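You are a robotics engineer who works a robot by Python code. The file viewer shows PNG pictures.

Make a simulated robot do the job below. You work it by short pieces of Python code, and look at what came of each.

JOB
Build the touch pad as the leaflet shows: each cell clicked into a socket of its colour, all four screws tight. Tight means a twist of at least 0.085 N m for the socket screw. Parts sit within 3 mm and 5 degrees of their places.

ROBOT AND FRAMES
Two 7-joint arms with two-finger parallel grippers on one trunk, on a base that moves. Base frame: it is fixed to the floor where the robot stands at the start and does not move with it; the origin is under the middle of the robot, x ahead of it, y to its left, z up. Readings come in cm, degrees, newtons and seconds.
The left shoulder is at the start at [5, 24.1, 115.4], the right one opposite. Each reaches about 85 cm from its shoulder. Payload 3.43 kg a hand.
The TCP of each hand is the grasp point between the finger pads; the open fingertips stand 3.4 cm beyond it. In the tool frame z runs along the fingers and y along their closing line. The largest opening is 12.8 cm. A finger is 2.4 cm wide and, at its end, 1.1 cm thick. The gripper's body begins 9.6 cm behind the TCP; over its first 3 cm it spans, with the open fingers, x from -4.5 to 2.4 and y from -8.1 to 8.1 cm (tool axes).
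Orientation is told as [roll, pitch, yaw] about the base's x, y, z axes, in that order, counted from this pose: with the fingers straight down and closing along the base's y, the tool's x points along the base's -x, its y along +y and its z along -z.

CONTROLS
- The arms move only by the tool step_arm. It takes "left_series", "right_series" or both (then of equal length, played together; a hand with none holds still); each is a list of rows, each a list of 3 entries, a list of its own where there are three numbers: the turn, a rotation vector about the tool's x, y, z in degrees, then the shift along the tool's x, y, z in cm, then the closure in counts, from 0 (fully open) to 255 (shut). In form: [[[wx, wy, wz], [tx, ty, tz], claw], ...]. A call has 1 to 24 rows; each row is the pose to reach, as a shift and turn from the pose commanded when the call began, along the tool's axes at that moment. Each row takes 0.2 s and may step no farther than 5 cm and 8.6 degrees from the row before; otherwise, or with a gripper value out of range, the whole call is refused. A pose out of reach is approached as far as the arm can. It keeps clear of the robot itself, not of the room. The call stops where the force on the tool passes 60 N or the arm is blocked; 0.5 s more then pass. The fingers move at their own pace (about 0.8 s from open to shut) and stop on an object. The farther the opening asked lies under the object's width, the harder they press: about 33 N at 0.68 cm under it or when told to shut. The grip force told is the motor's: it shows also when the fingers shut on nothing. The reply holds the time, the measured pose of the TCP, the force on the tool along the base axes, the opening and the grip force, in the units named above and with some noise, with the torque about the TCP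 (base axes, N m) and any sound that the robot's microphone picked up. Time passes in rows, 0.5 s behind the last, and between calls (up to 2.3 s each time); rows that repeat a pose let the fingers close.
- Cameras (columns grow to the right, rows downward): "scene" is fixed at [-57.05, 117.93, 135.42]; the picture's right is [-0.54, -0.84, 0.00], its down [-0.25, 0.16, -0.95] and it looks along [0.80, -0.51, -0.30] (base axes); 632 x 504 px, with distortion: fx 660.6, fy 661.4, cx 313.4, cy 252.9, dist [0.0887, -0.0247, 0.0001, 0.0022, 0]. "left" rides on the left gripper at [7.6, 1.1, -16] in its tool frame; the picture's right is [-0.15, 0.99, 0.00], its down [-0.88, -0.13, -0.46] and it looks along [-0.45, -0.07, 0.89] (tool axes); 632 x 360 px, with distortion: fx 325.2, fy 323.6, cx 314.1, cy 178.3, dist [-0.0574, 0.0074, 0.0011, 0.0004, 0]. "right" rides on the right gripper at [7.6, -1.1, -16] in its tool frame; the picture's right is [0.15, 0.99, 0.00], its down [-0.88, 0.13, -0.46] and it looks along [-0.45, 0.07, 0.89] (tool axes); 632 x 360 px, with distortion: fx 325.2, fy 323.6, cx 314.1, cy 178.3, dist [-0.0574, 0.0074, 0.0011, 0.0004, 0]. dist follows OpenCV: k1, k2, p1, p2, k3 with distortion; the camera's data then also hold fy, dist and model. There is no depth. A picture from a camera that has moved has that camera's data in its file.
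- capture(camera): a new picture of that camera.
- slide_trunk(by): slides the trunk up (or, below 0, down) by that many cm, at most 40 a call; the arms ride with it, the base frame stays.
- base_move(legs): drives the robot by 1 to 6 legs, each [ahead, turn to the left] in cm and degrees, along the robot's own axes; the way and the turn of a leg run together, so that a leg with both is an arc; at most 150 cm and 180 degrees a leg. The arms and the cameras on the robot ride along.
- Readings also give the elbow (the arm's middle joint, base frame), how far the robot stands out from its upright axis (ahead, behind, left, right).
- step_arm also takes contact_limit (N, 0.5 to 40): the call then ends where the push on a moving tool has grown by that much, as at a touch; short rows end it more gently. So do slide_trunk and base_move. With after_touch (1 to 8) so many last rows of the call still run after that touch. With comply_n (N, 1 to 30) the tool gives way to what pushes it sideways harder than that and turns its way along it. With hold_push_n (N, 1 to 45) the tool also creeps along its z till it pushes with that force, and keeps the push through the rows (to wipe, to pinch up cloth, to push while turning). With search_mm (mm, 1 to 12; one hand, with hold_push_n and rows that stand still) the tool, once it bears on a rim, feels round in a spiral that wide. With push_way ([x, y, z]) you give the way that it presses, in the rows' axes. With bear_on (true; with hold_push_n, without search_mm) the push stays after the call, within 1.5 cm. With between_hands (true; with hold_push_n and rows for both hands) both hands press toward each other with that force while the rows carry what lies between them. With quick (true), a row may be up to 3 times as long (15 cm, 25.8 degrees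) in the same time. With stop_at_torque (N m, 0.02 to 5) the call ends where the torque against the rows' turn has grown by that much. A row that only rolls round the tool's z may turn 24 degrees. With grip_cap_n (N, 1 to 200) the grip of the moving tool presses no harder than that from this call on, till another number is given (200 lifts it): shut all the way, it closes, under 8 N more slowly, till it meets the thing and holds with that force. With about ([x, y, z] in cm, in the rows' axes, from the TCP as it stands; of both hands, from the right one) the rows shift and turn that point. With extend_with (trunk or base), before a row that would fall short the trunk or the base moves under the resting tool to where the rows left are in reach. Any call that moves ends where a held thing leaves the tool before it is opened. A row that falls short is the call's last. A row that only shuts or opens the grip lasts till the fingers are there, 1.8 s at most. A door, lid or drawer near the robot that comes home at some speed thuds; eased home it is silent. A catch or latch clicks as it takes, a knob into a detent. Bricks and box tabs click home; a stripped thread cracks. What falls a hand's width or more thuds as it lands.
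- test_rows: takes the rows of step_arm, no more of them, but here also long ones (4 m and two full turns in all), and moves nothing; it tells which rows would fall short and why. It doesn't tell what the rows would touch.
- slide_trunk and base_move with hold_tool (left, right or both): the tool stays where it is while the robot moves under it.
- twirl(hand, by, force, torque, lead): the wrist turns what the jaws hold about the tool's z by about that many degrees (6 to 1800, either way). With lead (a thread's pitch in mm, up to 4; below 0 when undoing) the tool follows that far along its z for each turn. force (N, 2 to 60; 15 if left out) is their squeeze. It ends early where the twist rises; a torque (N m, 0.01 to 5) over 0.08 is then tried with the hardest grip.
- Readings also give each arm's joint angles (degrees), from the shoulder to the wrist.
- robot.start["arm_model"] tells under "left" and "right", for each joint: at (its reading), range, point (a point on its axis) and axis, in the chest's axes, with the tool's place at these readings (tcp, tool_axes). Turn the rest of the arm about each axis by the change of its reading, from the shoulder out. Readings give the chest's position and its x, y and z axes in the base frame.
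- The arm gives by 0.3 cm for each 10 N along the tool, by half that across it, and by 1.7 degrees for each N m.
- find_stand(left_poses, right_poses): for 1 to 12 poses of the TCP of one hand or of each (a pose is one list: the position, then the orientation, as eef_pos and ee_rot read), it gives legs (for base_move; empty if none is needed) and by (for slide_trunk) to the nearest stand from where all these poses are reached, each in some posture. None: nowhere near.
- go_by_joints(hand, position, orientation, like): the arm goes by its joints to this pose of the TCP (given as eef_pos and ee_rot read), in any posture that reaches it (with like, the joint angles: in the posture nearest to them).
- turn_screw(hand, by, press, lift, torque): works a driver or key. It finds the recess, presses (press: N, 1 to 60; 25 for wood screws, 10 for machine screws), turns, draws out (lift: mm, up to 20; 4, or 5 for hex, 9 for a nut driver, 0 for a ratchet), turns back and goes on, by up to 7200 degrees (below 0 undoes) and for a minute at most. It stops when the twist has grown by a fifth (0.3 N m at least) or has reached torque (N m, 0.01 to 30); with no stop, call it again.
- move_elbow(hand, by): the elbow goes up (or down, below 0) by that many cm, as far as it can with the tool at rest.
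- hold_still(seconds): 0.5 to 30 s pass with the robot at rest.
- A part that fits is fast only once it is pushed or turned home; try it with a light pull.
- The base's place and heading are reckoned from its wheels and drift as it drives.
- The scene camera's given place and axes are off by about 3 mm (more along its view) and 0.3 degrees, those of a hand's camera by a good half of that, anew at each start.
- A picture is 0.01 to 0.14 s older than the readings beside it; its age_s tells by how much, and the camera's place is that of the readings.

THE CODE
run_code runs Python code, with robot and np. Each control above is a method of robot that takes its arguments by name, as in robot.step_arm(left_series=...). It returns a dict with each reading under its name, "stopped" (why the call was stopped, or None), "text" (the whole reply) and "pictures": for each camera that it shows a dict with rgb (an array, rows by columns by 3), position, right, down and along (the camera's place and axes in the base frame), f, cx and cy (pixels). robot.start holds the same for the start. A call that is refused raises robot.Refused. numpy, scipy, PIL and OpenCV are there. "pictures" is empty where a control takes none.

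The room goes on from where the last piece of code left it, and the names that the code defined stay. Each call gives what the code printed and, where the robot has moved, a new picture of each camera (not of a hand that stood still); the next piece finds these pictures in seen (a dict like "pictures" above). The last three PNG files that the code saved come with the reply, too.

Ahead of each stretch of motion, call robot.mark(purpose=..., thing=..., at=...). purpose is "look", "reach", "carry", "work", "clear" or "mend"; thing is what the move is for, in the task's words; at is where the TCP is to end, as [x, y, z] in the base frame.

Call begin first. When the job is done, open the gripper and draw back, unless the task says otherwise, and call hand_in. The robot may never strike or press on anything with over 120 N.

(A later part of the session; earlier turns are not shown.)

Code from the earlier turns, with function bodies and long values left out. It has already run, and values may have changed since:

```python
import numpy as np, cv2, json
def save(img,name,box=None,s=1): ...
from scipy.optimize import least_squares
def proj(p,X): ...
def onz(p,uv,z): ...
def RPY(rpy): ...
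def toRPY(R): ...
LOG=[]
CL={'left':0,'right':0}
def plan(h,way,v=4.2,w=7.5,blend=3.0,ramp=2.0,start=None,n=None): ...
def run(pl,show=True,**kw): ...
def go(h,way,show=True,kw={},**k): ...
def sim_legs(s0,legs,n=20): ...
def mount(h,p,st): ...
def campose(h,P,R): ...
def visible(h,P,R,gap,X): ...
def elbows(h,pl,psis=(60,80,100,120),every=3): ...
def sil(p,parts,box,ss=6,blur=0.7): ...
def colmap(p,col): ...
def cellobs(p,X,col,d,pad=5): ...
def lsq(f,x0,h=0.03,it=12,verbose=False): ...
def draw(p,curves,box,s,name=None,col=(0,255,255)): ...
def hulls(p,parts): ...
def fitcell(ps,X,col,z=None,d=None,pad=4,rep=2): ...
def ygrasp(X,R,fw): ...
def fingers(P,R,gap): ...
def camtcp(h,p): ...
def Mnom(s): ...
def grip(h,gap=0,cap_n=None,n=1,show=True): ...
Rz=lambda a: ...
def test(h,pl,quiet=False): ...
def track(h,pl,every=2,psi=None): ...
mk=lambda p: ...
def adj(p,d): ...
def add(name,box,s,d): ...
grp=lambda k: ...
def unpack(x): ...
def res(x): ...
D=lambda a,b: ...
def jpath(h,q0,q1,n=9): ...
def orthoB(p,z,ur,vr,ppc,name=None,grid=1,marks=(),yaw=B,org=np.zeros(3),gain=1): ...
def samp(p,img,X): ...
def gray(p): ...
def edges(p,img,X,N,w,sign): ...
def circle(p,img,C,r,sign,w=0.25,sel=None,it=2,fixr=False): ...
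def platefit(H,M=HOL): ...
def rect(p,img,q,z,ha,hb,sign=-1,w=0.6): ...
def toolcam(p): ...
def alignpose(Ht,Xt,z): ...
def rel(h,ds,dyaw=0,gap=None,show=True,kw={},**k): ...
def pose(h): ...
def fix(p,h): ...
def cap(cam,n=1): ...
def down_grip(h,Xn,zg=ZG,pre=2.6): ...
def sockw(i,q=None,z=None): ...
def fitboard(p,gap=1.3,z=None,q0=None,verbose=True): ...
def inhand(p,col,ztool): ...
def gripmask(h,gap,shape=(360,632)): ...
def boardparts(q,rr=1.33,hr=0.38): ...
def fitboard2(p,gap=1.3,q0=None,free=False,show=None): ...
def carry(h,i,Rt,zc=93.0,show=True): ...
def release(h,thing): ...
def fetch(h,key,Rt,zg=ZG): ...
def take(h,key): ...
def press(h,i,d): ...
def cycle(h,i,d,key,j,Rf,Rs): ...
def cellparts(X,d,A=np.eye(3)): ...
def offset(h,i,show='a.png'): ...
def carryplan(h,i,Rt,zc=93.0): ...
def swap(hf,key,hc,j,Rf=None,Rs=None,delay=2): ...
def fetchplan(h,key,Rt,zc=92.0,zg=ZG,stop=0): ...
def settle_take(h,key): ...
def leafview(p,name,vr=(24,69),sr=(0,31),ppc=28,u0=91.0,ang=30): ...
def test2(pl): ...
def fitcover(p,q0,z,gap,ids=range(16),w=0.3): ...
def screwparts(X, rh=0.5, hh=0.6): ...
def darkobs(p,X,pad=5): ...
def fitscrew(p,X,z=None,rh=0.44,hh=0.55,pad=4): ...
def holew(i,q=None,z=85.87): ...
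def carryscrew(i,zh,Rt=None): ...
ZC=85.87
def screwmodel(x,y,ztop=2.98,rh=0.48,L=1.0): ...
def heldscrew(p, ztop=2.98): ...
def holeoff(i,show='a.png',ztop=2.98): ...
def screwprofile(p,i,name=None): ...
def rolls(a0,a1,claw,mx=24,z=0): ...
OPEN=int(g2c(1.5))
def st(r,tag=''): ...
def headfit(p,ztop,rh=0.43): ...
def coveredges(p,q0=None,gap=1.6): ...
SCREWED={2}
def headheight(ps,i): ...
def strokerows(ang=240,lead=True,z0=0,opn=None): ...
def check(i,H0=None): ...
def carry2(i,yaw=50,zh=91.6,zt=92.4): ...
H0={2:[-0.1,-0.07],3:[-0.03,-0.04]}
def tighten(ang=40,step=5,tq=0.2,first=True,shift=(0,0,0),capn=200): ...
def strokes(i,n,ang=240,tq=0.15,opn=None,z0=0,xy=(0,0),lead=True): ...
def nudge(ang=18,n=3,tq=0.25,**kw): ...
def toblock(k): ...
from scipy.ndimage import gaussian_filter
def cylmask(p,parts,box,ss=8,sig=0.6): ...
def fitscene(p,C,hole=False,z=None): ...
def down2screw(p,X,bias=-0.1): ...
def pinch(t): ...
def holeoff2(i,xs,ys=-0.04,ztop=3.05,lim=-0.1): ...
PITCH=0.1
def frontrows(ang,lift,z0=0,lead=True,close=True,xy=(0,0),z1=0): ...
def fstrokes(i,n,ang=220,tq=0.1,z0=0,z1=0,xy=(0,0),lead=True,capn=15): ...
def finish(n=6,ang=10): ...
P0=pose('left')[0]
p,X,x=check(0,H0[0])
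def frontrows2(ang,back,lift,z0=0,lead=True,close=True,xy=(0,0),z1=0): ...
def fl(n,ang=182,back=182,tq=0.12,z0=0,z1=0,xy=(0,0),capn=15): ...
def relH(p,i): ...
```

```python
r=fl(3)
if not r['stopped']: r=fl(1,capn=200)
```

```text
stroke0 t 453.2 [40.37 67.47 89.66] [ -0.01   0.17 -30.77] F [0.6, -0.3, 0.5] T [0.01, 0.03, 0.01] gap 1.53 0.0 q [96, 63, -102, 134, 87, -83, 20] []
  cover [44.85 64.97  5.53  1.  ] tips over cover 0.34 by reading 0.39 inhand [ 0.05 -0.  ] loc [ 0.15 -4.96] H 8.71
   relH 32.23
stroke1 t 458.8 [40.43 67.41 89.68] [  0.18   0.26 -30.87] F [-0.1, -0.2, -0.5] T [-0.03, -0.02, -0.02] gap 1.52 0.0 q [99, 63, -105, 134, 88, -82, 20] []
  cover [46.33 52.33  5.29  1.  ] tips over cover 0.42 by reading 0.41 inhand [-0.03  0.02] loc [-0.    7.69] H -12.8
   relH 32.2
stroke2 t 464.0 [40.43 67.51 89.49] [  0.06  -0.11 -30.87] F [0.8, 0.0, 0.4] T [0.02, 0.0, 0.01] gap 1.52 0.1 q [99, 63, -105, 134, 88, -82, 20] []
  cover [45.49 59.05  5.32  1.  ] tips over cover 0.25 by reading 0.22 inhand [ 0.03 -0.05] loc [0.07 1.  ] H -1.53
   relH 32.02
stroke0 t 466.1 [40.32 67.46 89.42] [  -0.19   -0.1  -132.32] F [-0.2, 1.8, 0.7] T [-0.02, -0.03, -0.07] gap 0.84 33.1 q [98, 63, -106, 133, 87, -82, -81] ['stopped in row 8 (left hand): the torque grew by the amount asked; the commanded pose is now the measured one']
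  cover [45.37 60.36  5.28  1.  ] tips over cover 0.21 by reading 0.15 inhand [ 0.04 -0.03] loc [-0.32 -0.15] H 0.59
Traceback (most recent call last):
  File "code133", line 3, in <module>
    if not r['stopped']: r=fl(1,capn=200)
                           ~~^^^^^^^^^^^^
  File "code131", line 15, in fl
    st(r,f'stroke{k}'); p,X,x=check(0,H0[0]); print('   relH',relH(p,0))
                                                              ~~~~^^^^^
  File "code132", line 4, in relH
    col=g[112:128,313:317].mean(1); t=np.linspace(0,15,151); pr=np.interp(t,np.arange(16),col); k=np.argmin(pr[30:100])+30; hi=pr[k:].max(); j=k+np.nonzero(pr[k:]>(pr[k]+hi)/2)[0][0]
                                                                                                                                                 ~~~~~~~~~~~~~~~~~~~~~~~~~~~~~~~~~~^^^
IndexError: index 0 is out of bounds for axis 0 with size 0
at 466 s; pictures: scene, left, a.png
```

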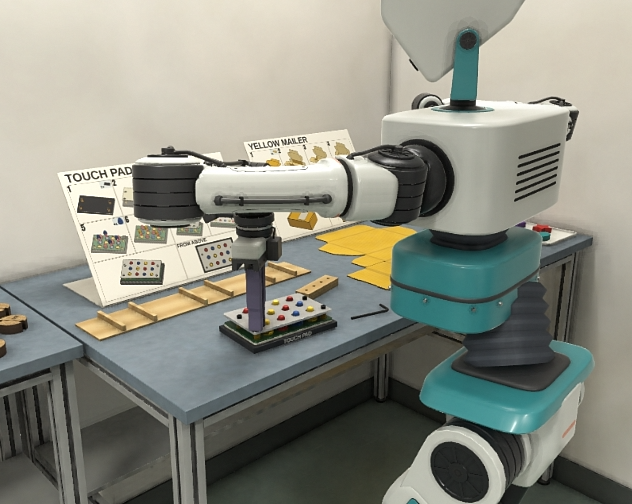

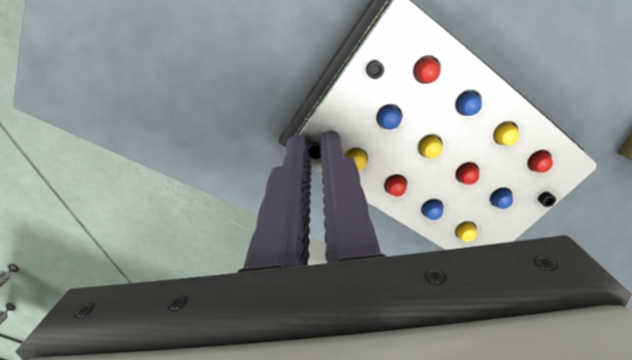

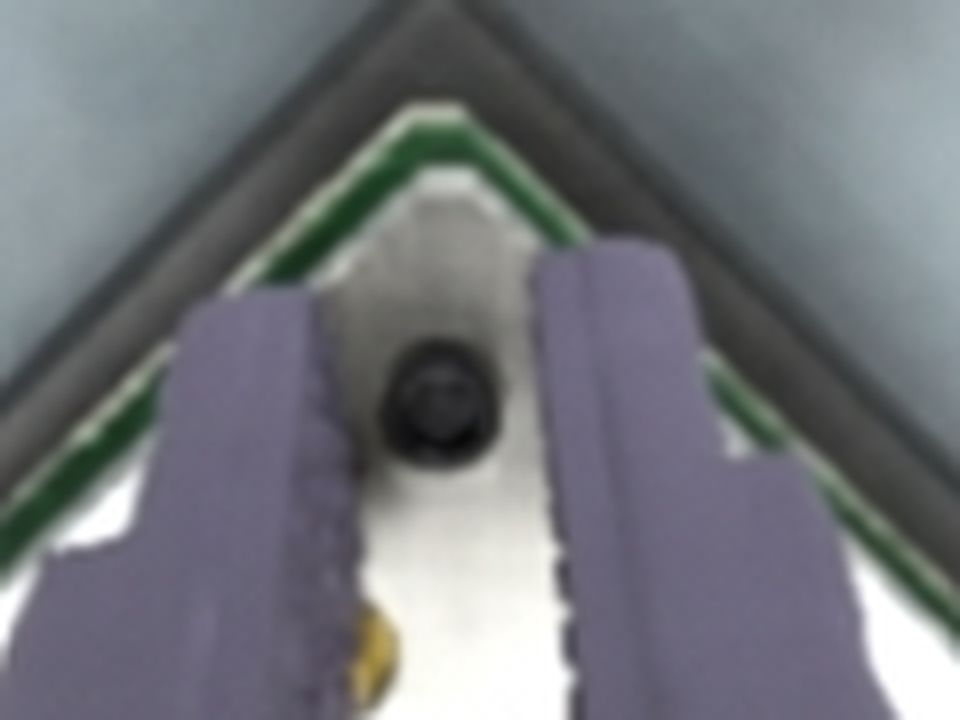

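```python
CL['left']=255
tzFL=[]
for k in range(8):
    r=nudge(10,1,tq=0.3); tzFL.append(r['left_ft_torque'][2])
    if r['stopped']: break
print(tzFL)
```

```text
nudge t 467.1 [40.32 67.43 89.47] [  -0.22   -0.13 -142.19] F [0.6, 0.8, -0.1] T [0.03, 0.01, 0.07] gap 0.85 32.9 q [98, 63, -105, 133, 87, -82, -91] []
nudge t 467.7 [40.32 67.4  89.46] [  -0.18   -0.13 -152.11] F [-0.6, -1.1, -0.3] T [-0.04, -0.02, 0.13] gap 0.86 33.0 q [98, 63, -105, 133, 87, -82, -101] []
nudge t 468.3 [40.34 67.45 89.5 ] [  -0.17   -0.17 -162.16] F [0.6, -0.5, -0.7] T [0.0, -0.03, 0.1] gap 0.87 33.2 q [98, 63, -104, 133, 87, -82, -111] []
nudge t 468.9 [40.22 67.44 89.55] [  -0.37   -0.15 -172.07] F [0.0, 1.8, 0.2] T [0.04, 0.0, 0.04] gap 0.87 32.7 q [97, 63, -104, 134, 87, -83, -120] []
nudge t 469.4 [40.3  67.49 89.44] [ -0.52  -0.32 177.9 ] F [-0.9, 1.2, -0.1] T [0.03, 0.0, 0.06] gap 0.9 33.0 q [97, 63, -104, 134, 87, -83, -130] []
nudge t 470.0 [40.32 67.46 89.53] [ -0.07  -0.09 167.63] F [-1.6, 3.2, -0.4] T [0.08, 0.0, -0.03] gap 0.77 32.9 q [100, 63, -106, 134, 88, -82, -141] []
nudge t 470.5 [40.28 67.49 89.54] [ -0.31  -0.13 157.77] F [-0.6, 3.2, -1.1] T [0.06, 0.0, 0.22] gap 0.77 32.5 q [100, 63, -106, 134, 88, -82, -151] []
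nudge t 471.6 [40.32 67.46 89.59] [  0.03  -0.05 147.79] F [0.2, 0.5, 3.5] T [0.0, 0.02, 0.05] gap 0.79 32.7 q [99, 63, -106, 134, 88, -82, -161] []
[0.07, 0.13, 0.1, 0.04, 0.06, -0.03, 0.22, 0.05]
at 472 s; pictures: scene, left
```

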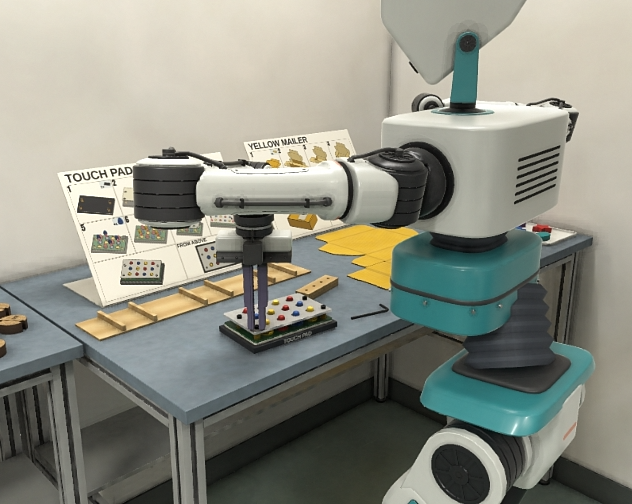

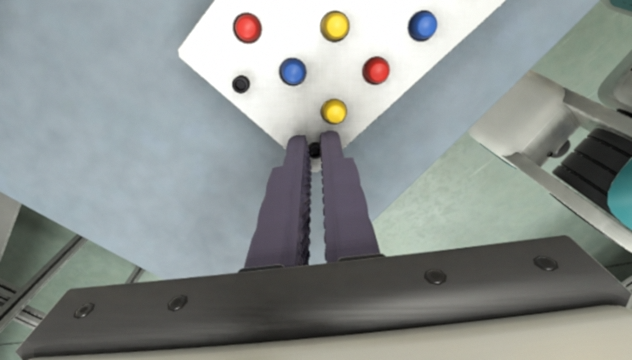

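```python
P,R=pose('left'); robot.mark(purpose='clear',thing='screw',at=[P[0],P[1],91.0])
grip('left',1.45,show=False)
P,R=pose('left'); y0=toRPY(R)[2]-360
Tb=holew(2)+Rz(5.3)@[-0.08,-0.07,0]; Tb[2]=90.5
robot.mark(purpose='reach',thing='screw',at=[Tb[0],Tb[1],89.45])
pl=plan('left',[(np.r_[P[:2],91.0],RPY([0,0,y0+3]),1.5),(np.r_[(P*0.8+Tb*0.2)[:2],91.5],RPY([0,0,y0+25]),1.6),(np.r_[Tb[:2],91.3],RPY([0,0,-130]),1.6),(Tb,RPY([0,0,-122]),1.6)],blend=0.6,v=1.5,w=8,ramp=2)
print(len(pl[0]))
if test('left',pl,True):
    r=run({'left':pl}); p=cap('left'); Xs,e=fitscrew(p,np.r_[Tb[:2],ZC+0.53],hh=0.5); Pc,Rc=camtcp('left',p); print(Xs,e,Pc,'in tool',Rc.T@(Xs-Pc)); print(coveredges(p))
    save(p['rgb'],'a.png',(260,100,380,190),8)
```

```text
14
t 475.6 stopped: None ["left joints allow a turn about the tool's z of: [90.0, -240.0]", 'stops so far: 1'] base [17.19, 34.57, 18.7] chest [17.17, 34.52, 115.67]
  left [46.22, 67.98, 90.43] [-0.1, -0.1, -121.7] F [0.0, -0.4, 0.2] T [0.0, 0.02, -0.03] gap 1.51 0.0 q [99, 55, -104, 121, 91, -82, -76] elb [ 41.  82. 118.]
[46.25 68.06 86.4 ] 0.13 [46.22 68.   90.5 ] in tool [0.07 0.   4.1 ]
(array([45.28, 60.37,  5.3 ,  1.  ]), 0, [], 0.0)
at 476 s; pictures: scene, left, a.png
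```

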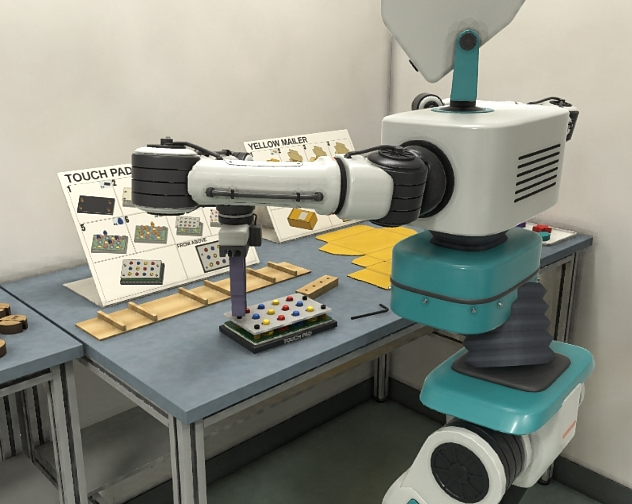

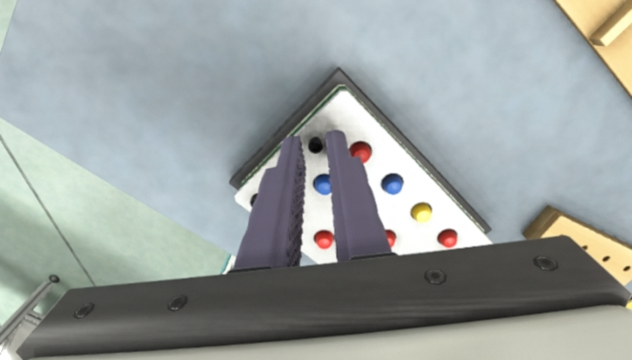

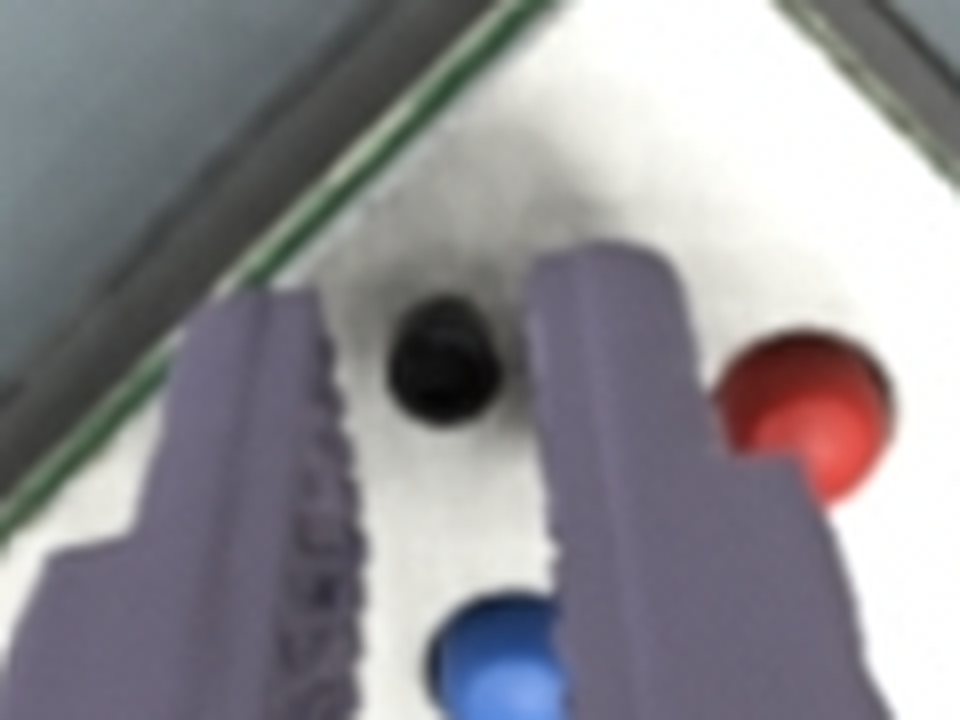

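```python
P,R=pose('left'); dz=P[2]-89.48
rows=[[[0,0,0],[0.02*f,0.03*f,dz*f],CL['left']] for f in (0.3,0.7,1.0,1.0)]+[[[0,0,0],[0.02,0.03,dz],255]]*2
r=robot.step_arm(left_series=rows,grip_cap_n=200); CL['left']=255; st(r,'grip')
print('tips',pose('left')[0][2]-3.4-ZC)
robot.mark(purpose='work',thing='screw',at=list(pose('left')[0]))
tzBL=[]
if 0.7<r['left_finger_gap']<1.0 and abs(r['left_force'][2])<6:
    for k in range(8):
        r=nudge(10,1,tq=0.3); tzBL.append(r['left_ft_torque'][2])
        if r['stopped'] or sum(t>=0.125 for t in tzBL)>=3: break
print(tzBL)
```

```text
grip t 477.3 [46.39 68.04 89.5 ] [  -0.15   -0.04 -122.  ] F [-0.5, -0.4, -0.6] T [0.01, -0.02, 0.02] gap 0.83 33.1 q [98, 55, -104, 121, 90, -81, -76] []
tips 0.22591563408444415
nudge t 477.9 [46.32 68.08 89.47] [  -0.3    -0.02 -131.82] F [-1.2, -0.2, 0.4] T [-0.02, 0.0, 0.15] gap 0.86 33.3 q [98, 55, -105, 121, 90, -81, -85] []
nudge t 478.5 [46.34 68.08 89.46] [  -0.14   -0.05 -142.13] F [0.5, -1.4, -0.8] T [-0.08, 0.02, 0.14] gap 0.88 32.8 q [97, 55, -104, 120, 90, -81, -96] []
nudge t 479.0 [46.36 68.13 89.53] [  -0.22   -0.15 -151.94] F [0.9, -0.4, 0.7] T [0.03, -0.04, 0.08] gap 0.88 33.3 q [97, 55, -104, 120, 89, -81, -106] []
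nudge t 479.5 [46.45 68.11 89.45] [  -0.12   -0.03 -162.06] F [0.2, -0.4, -0.6] T [-0.05, -0.07, 0.0] gap 0.88 33.4 q [98, 55, -105, 120, 90, -81, -116] []
nudge t 480.1 [46.48 68.13 89.5 ] [  -0.2    -0.   -171.91] F [-0.2, -0.4, -0.1] T [-0.02, -0.02, 0.05] gap 0.82 33.3 q [98, 55, -104, 120, 90, -81, -126] []
nudge t 480.8 [46.39 68.12 89.45] [ -0.08  -0.07 178.26] F [-0.2, 0.3, 0.7] T [-0.01, -0.05, 0.14] gap 0.82 33.3 q [97, 55, -104, 120, 89, -81, -135] []
[0.15, 0.14, 0.08, 0.0, 0.05, 0.14]
at 481 s; pictures: scene, left
```

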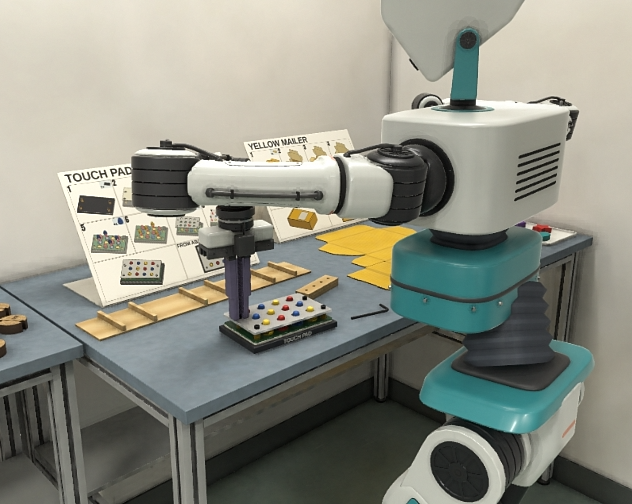

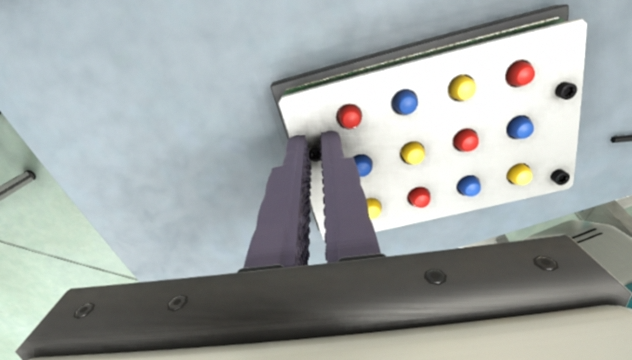

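```python
P,R=pose('left'); E=np.r_[P[0]-3,P[1]+4,103.0]
robot.mark(purpose='clear',thing='touch pad',at=list(E))
grip('left',1.45,show=False)
P,R=pose('left')
pl=plan('left',[(P+[0,0,2.5],R,1.5),(P+[-0.5,0.7,6],R,5),(E,R,12.6)],blend=1.5,v=2.6,ramp=3)
if test('left',pl,True): r=run({'left':pl})
p=cap('left'); save(p['rgb'],'a.png',(250,0,560,220),4)
sC=cap('scene'); save(sC['rgb'],'b.png',(215,285,345,360),8); save(sC['rgb'],'c.png',(55,150,265,310),6)
```

```text
t 483.6 stopped: None ["left joints allow a turn about the tool's z of: [30.0, -320.0]", 'stops so far: 1'] base [17.19, 34.57, 18.7] chest [17.09, 34.53, 115.55]
  left [43.32, 72.12, 102.94] [0.0, 0.1, 177.8] F [0.0, 0.5, -0.3] T [0.01, -0.03, 0.03] gap 12.59 0.0 q [114, 64, -96, 120, 107, -98, -144] elb [ 36.  83. 122.]
at 484 s; pictures: scene, left, a.png, b.png, c.png
```

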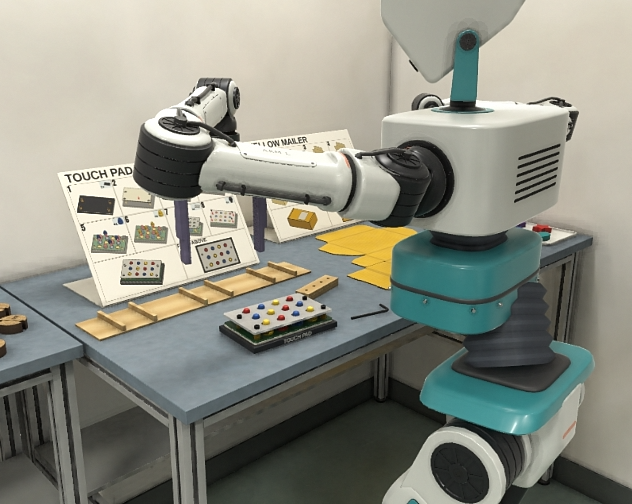

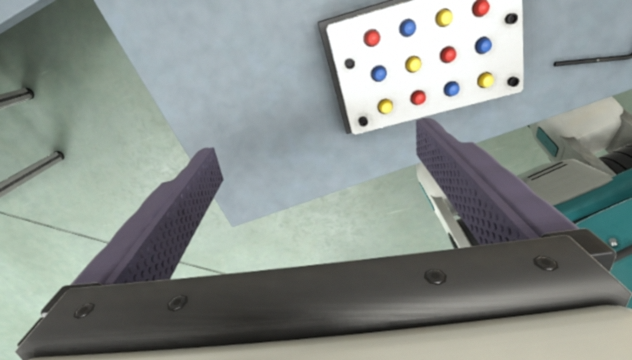

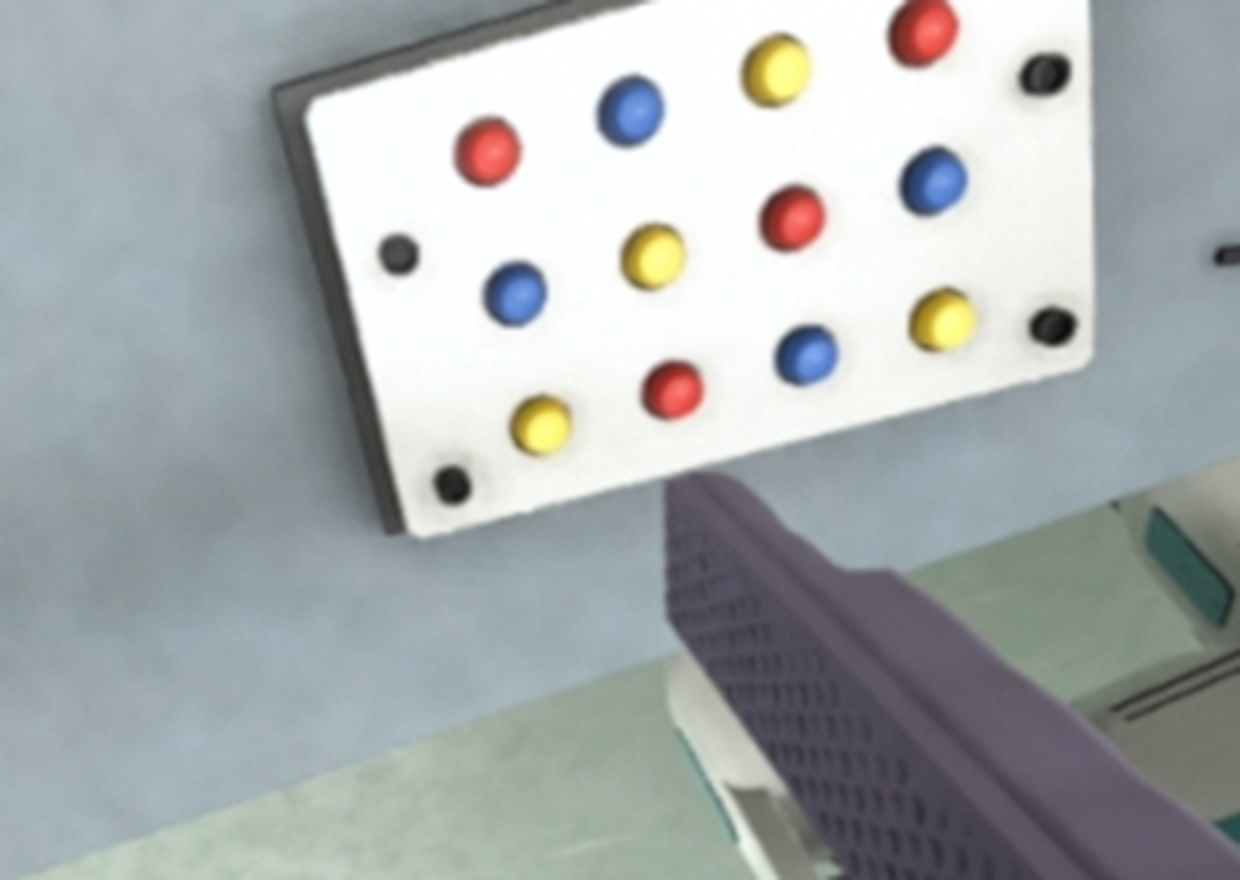

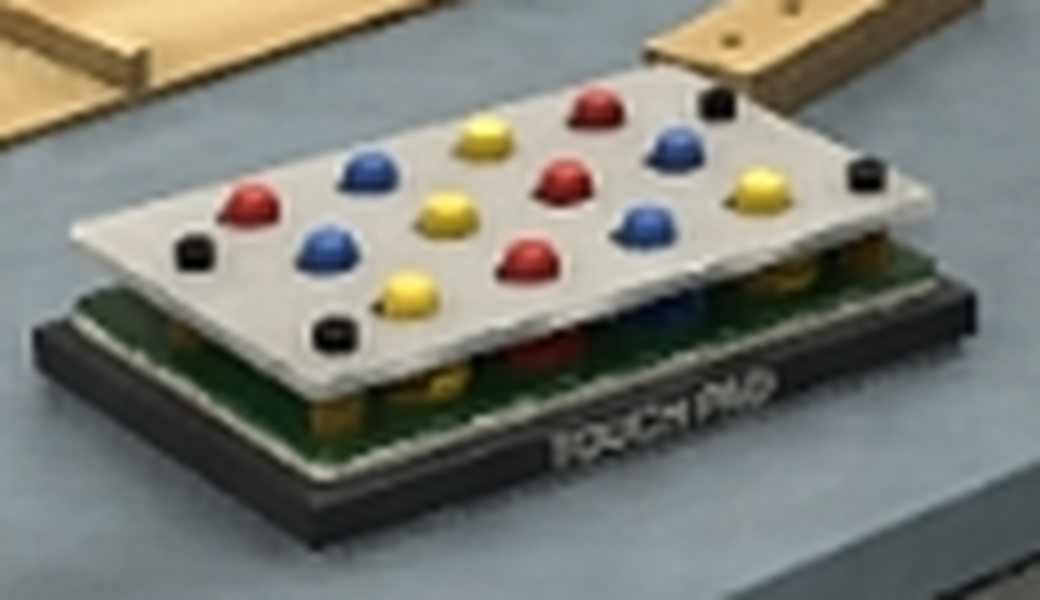

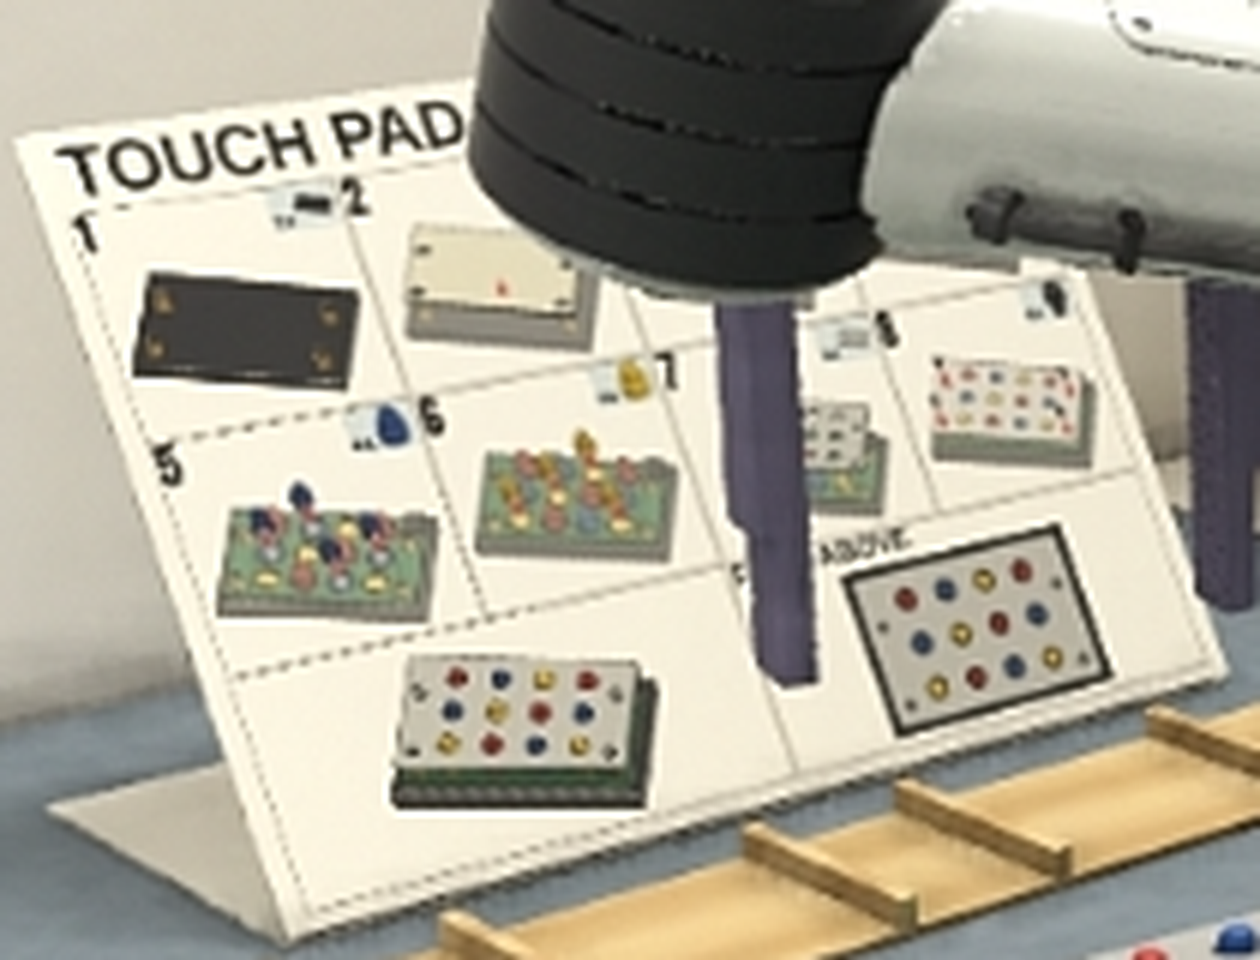

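```python
import re
for l in LOG:
    for ln in l.get('text','').split('\n'):
        if re.search('thud|crack|snap|click|sound|heard|bump',ln): print(l.get('clock'),ln[:120])
for i in range(4):
    uv=proj(sC,holew(i)+[0,0,.3]); u,v=np.round(uv).astype(int); g=gray(sC); sub=gaussian_filter(g,1)[v-2:v+3,u-2:u+3]; iy,ix=np.unravel_index(sub.argmin(),sub.shape); u+=ix-2; v+=iy-2
    box=np.array([u-3,v-3,u+4,v+4]); ob=g[box[1]:box[3],box[0]:box[2]]; C0=onz(sC,np.array([u,v],float),ZC+.25)
    def f(q):
        m=cylmask(sC,[(q[:2],q[2],ZC,ZC+q[3])],box,sig=0.35); return (q[4]*(1-m)+q[5]*m-ob).ravel()
    s=least_squares(f,[C0[0],C0[1],0.42,0.55,np.percentile(ob,80),5],x_scale=[.1,.1,.1,.1,10,10],loss='soft_l1',f_scale=8,jac=lambda q:np.stack([(f(q+d)-f(q-d))/(2*d.sum()) for d in np.diag([.03,.03,.02,.02,1,1])],1))
    print(i,s.x[:4])
```

```text
88.1 heard: snap
101.2 heard: snap
111.0 heard: snap
120.6 heard: snap
128.1 heard: snap
136.1 heard: snap
146.9 heard: snap
153.5 heard: snap
160.4 heard: snap
167.2 heard: snap
174.2 heard: snap
182.1 heard: snap
0 [40.57 67.45  0.48  0.49]
1 [42.03 52.04  0.44  0.57]
2 [46.43 68.08  0.45  0.55]
3 [47.96 52.65  0.45  0.63]
at 484 s; pictures: none, as the robot has not moved
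```

Request:
hand_in()

```text
Handed in.
```

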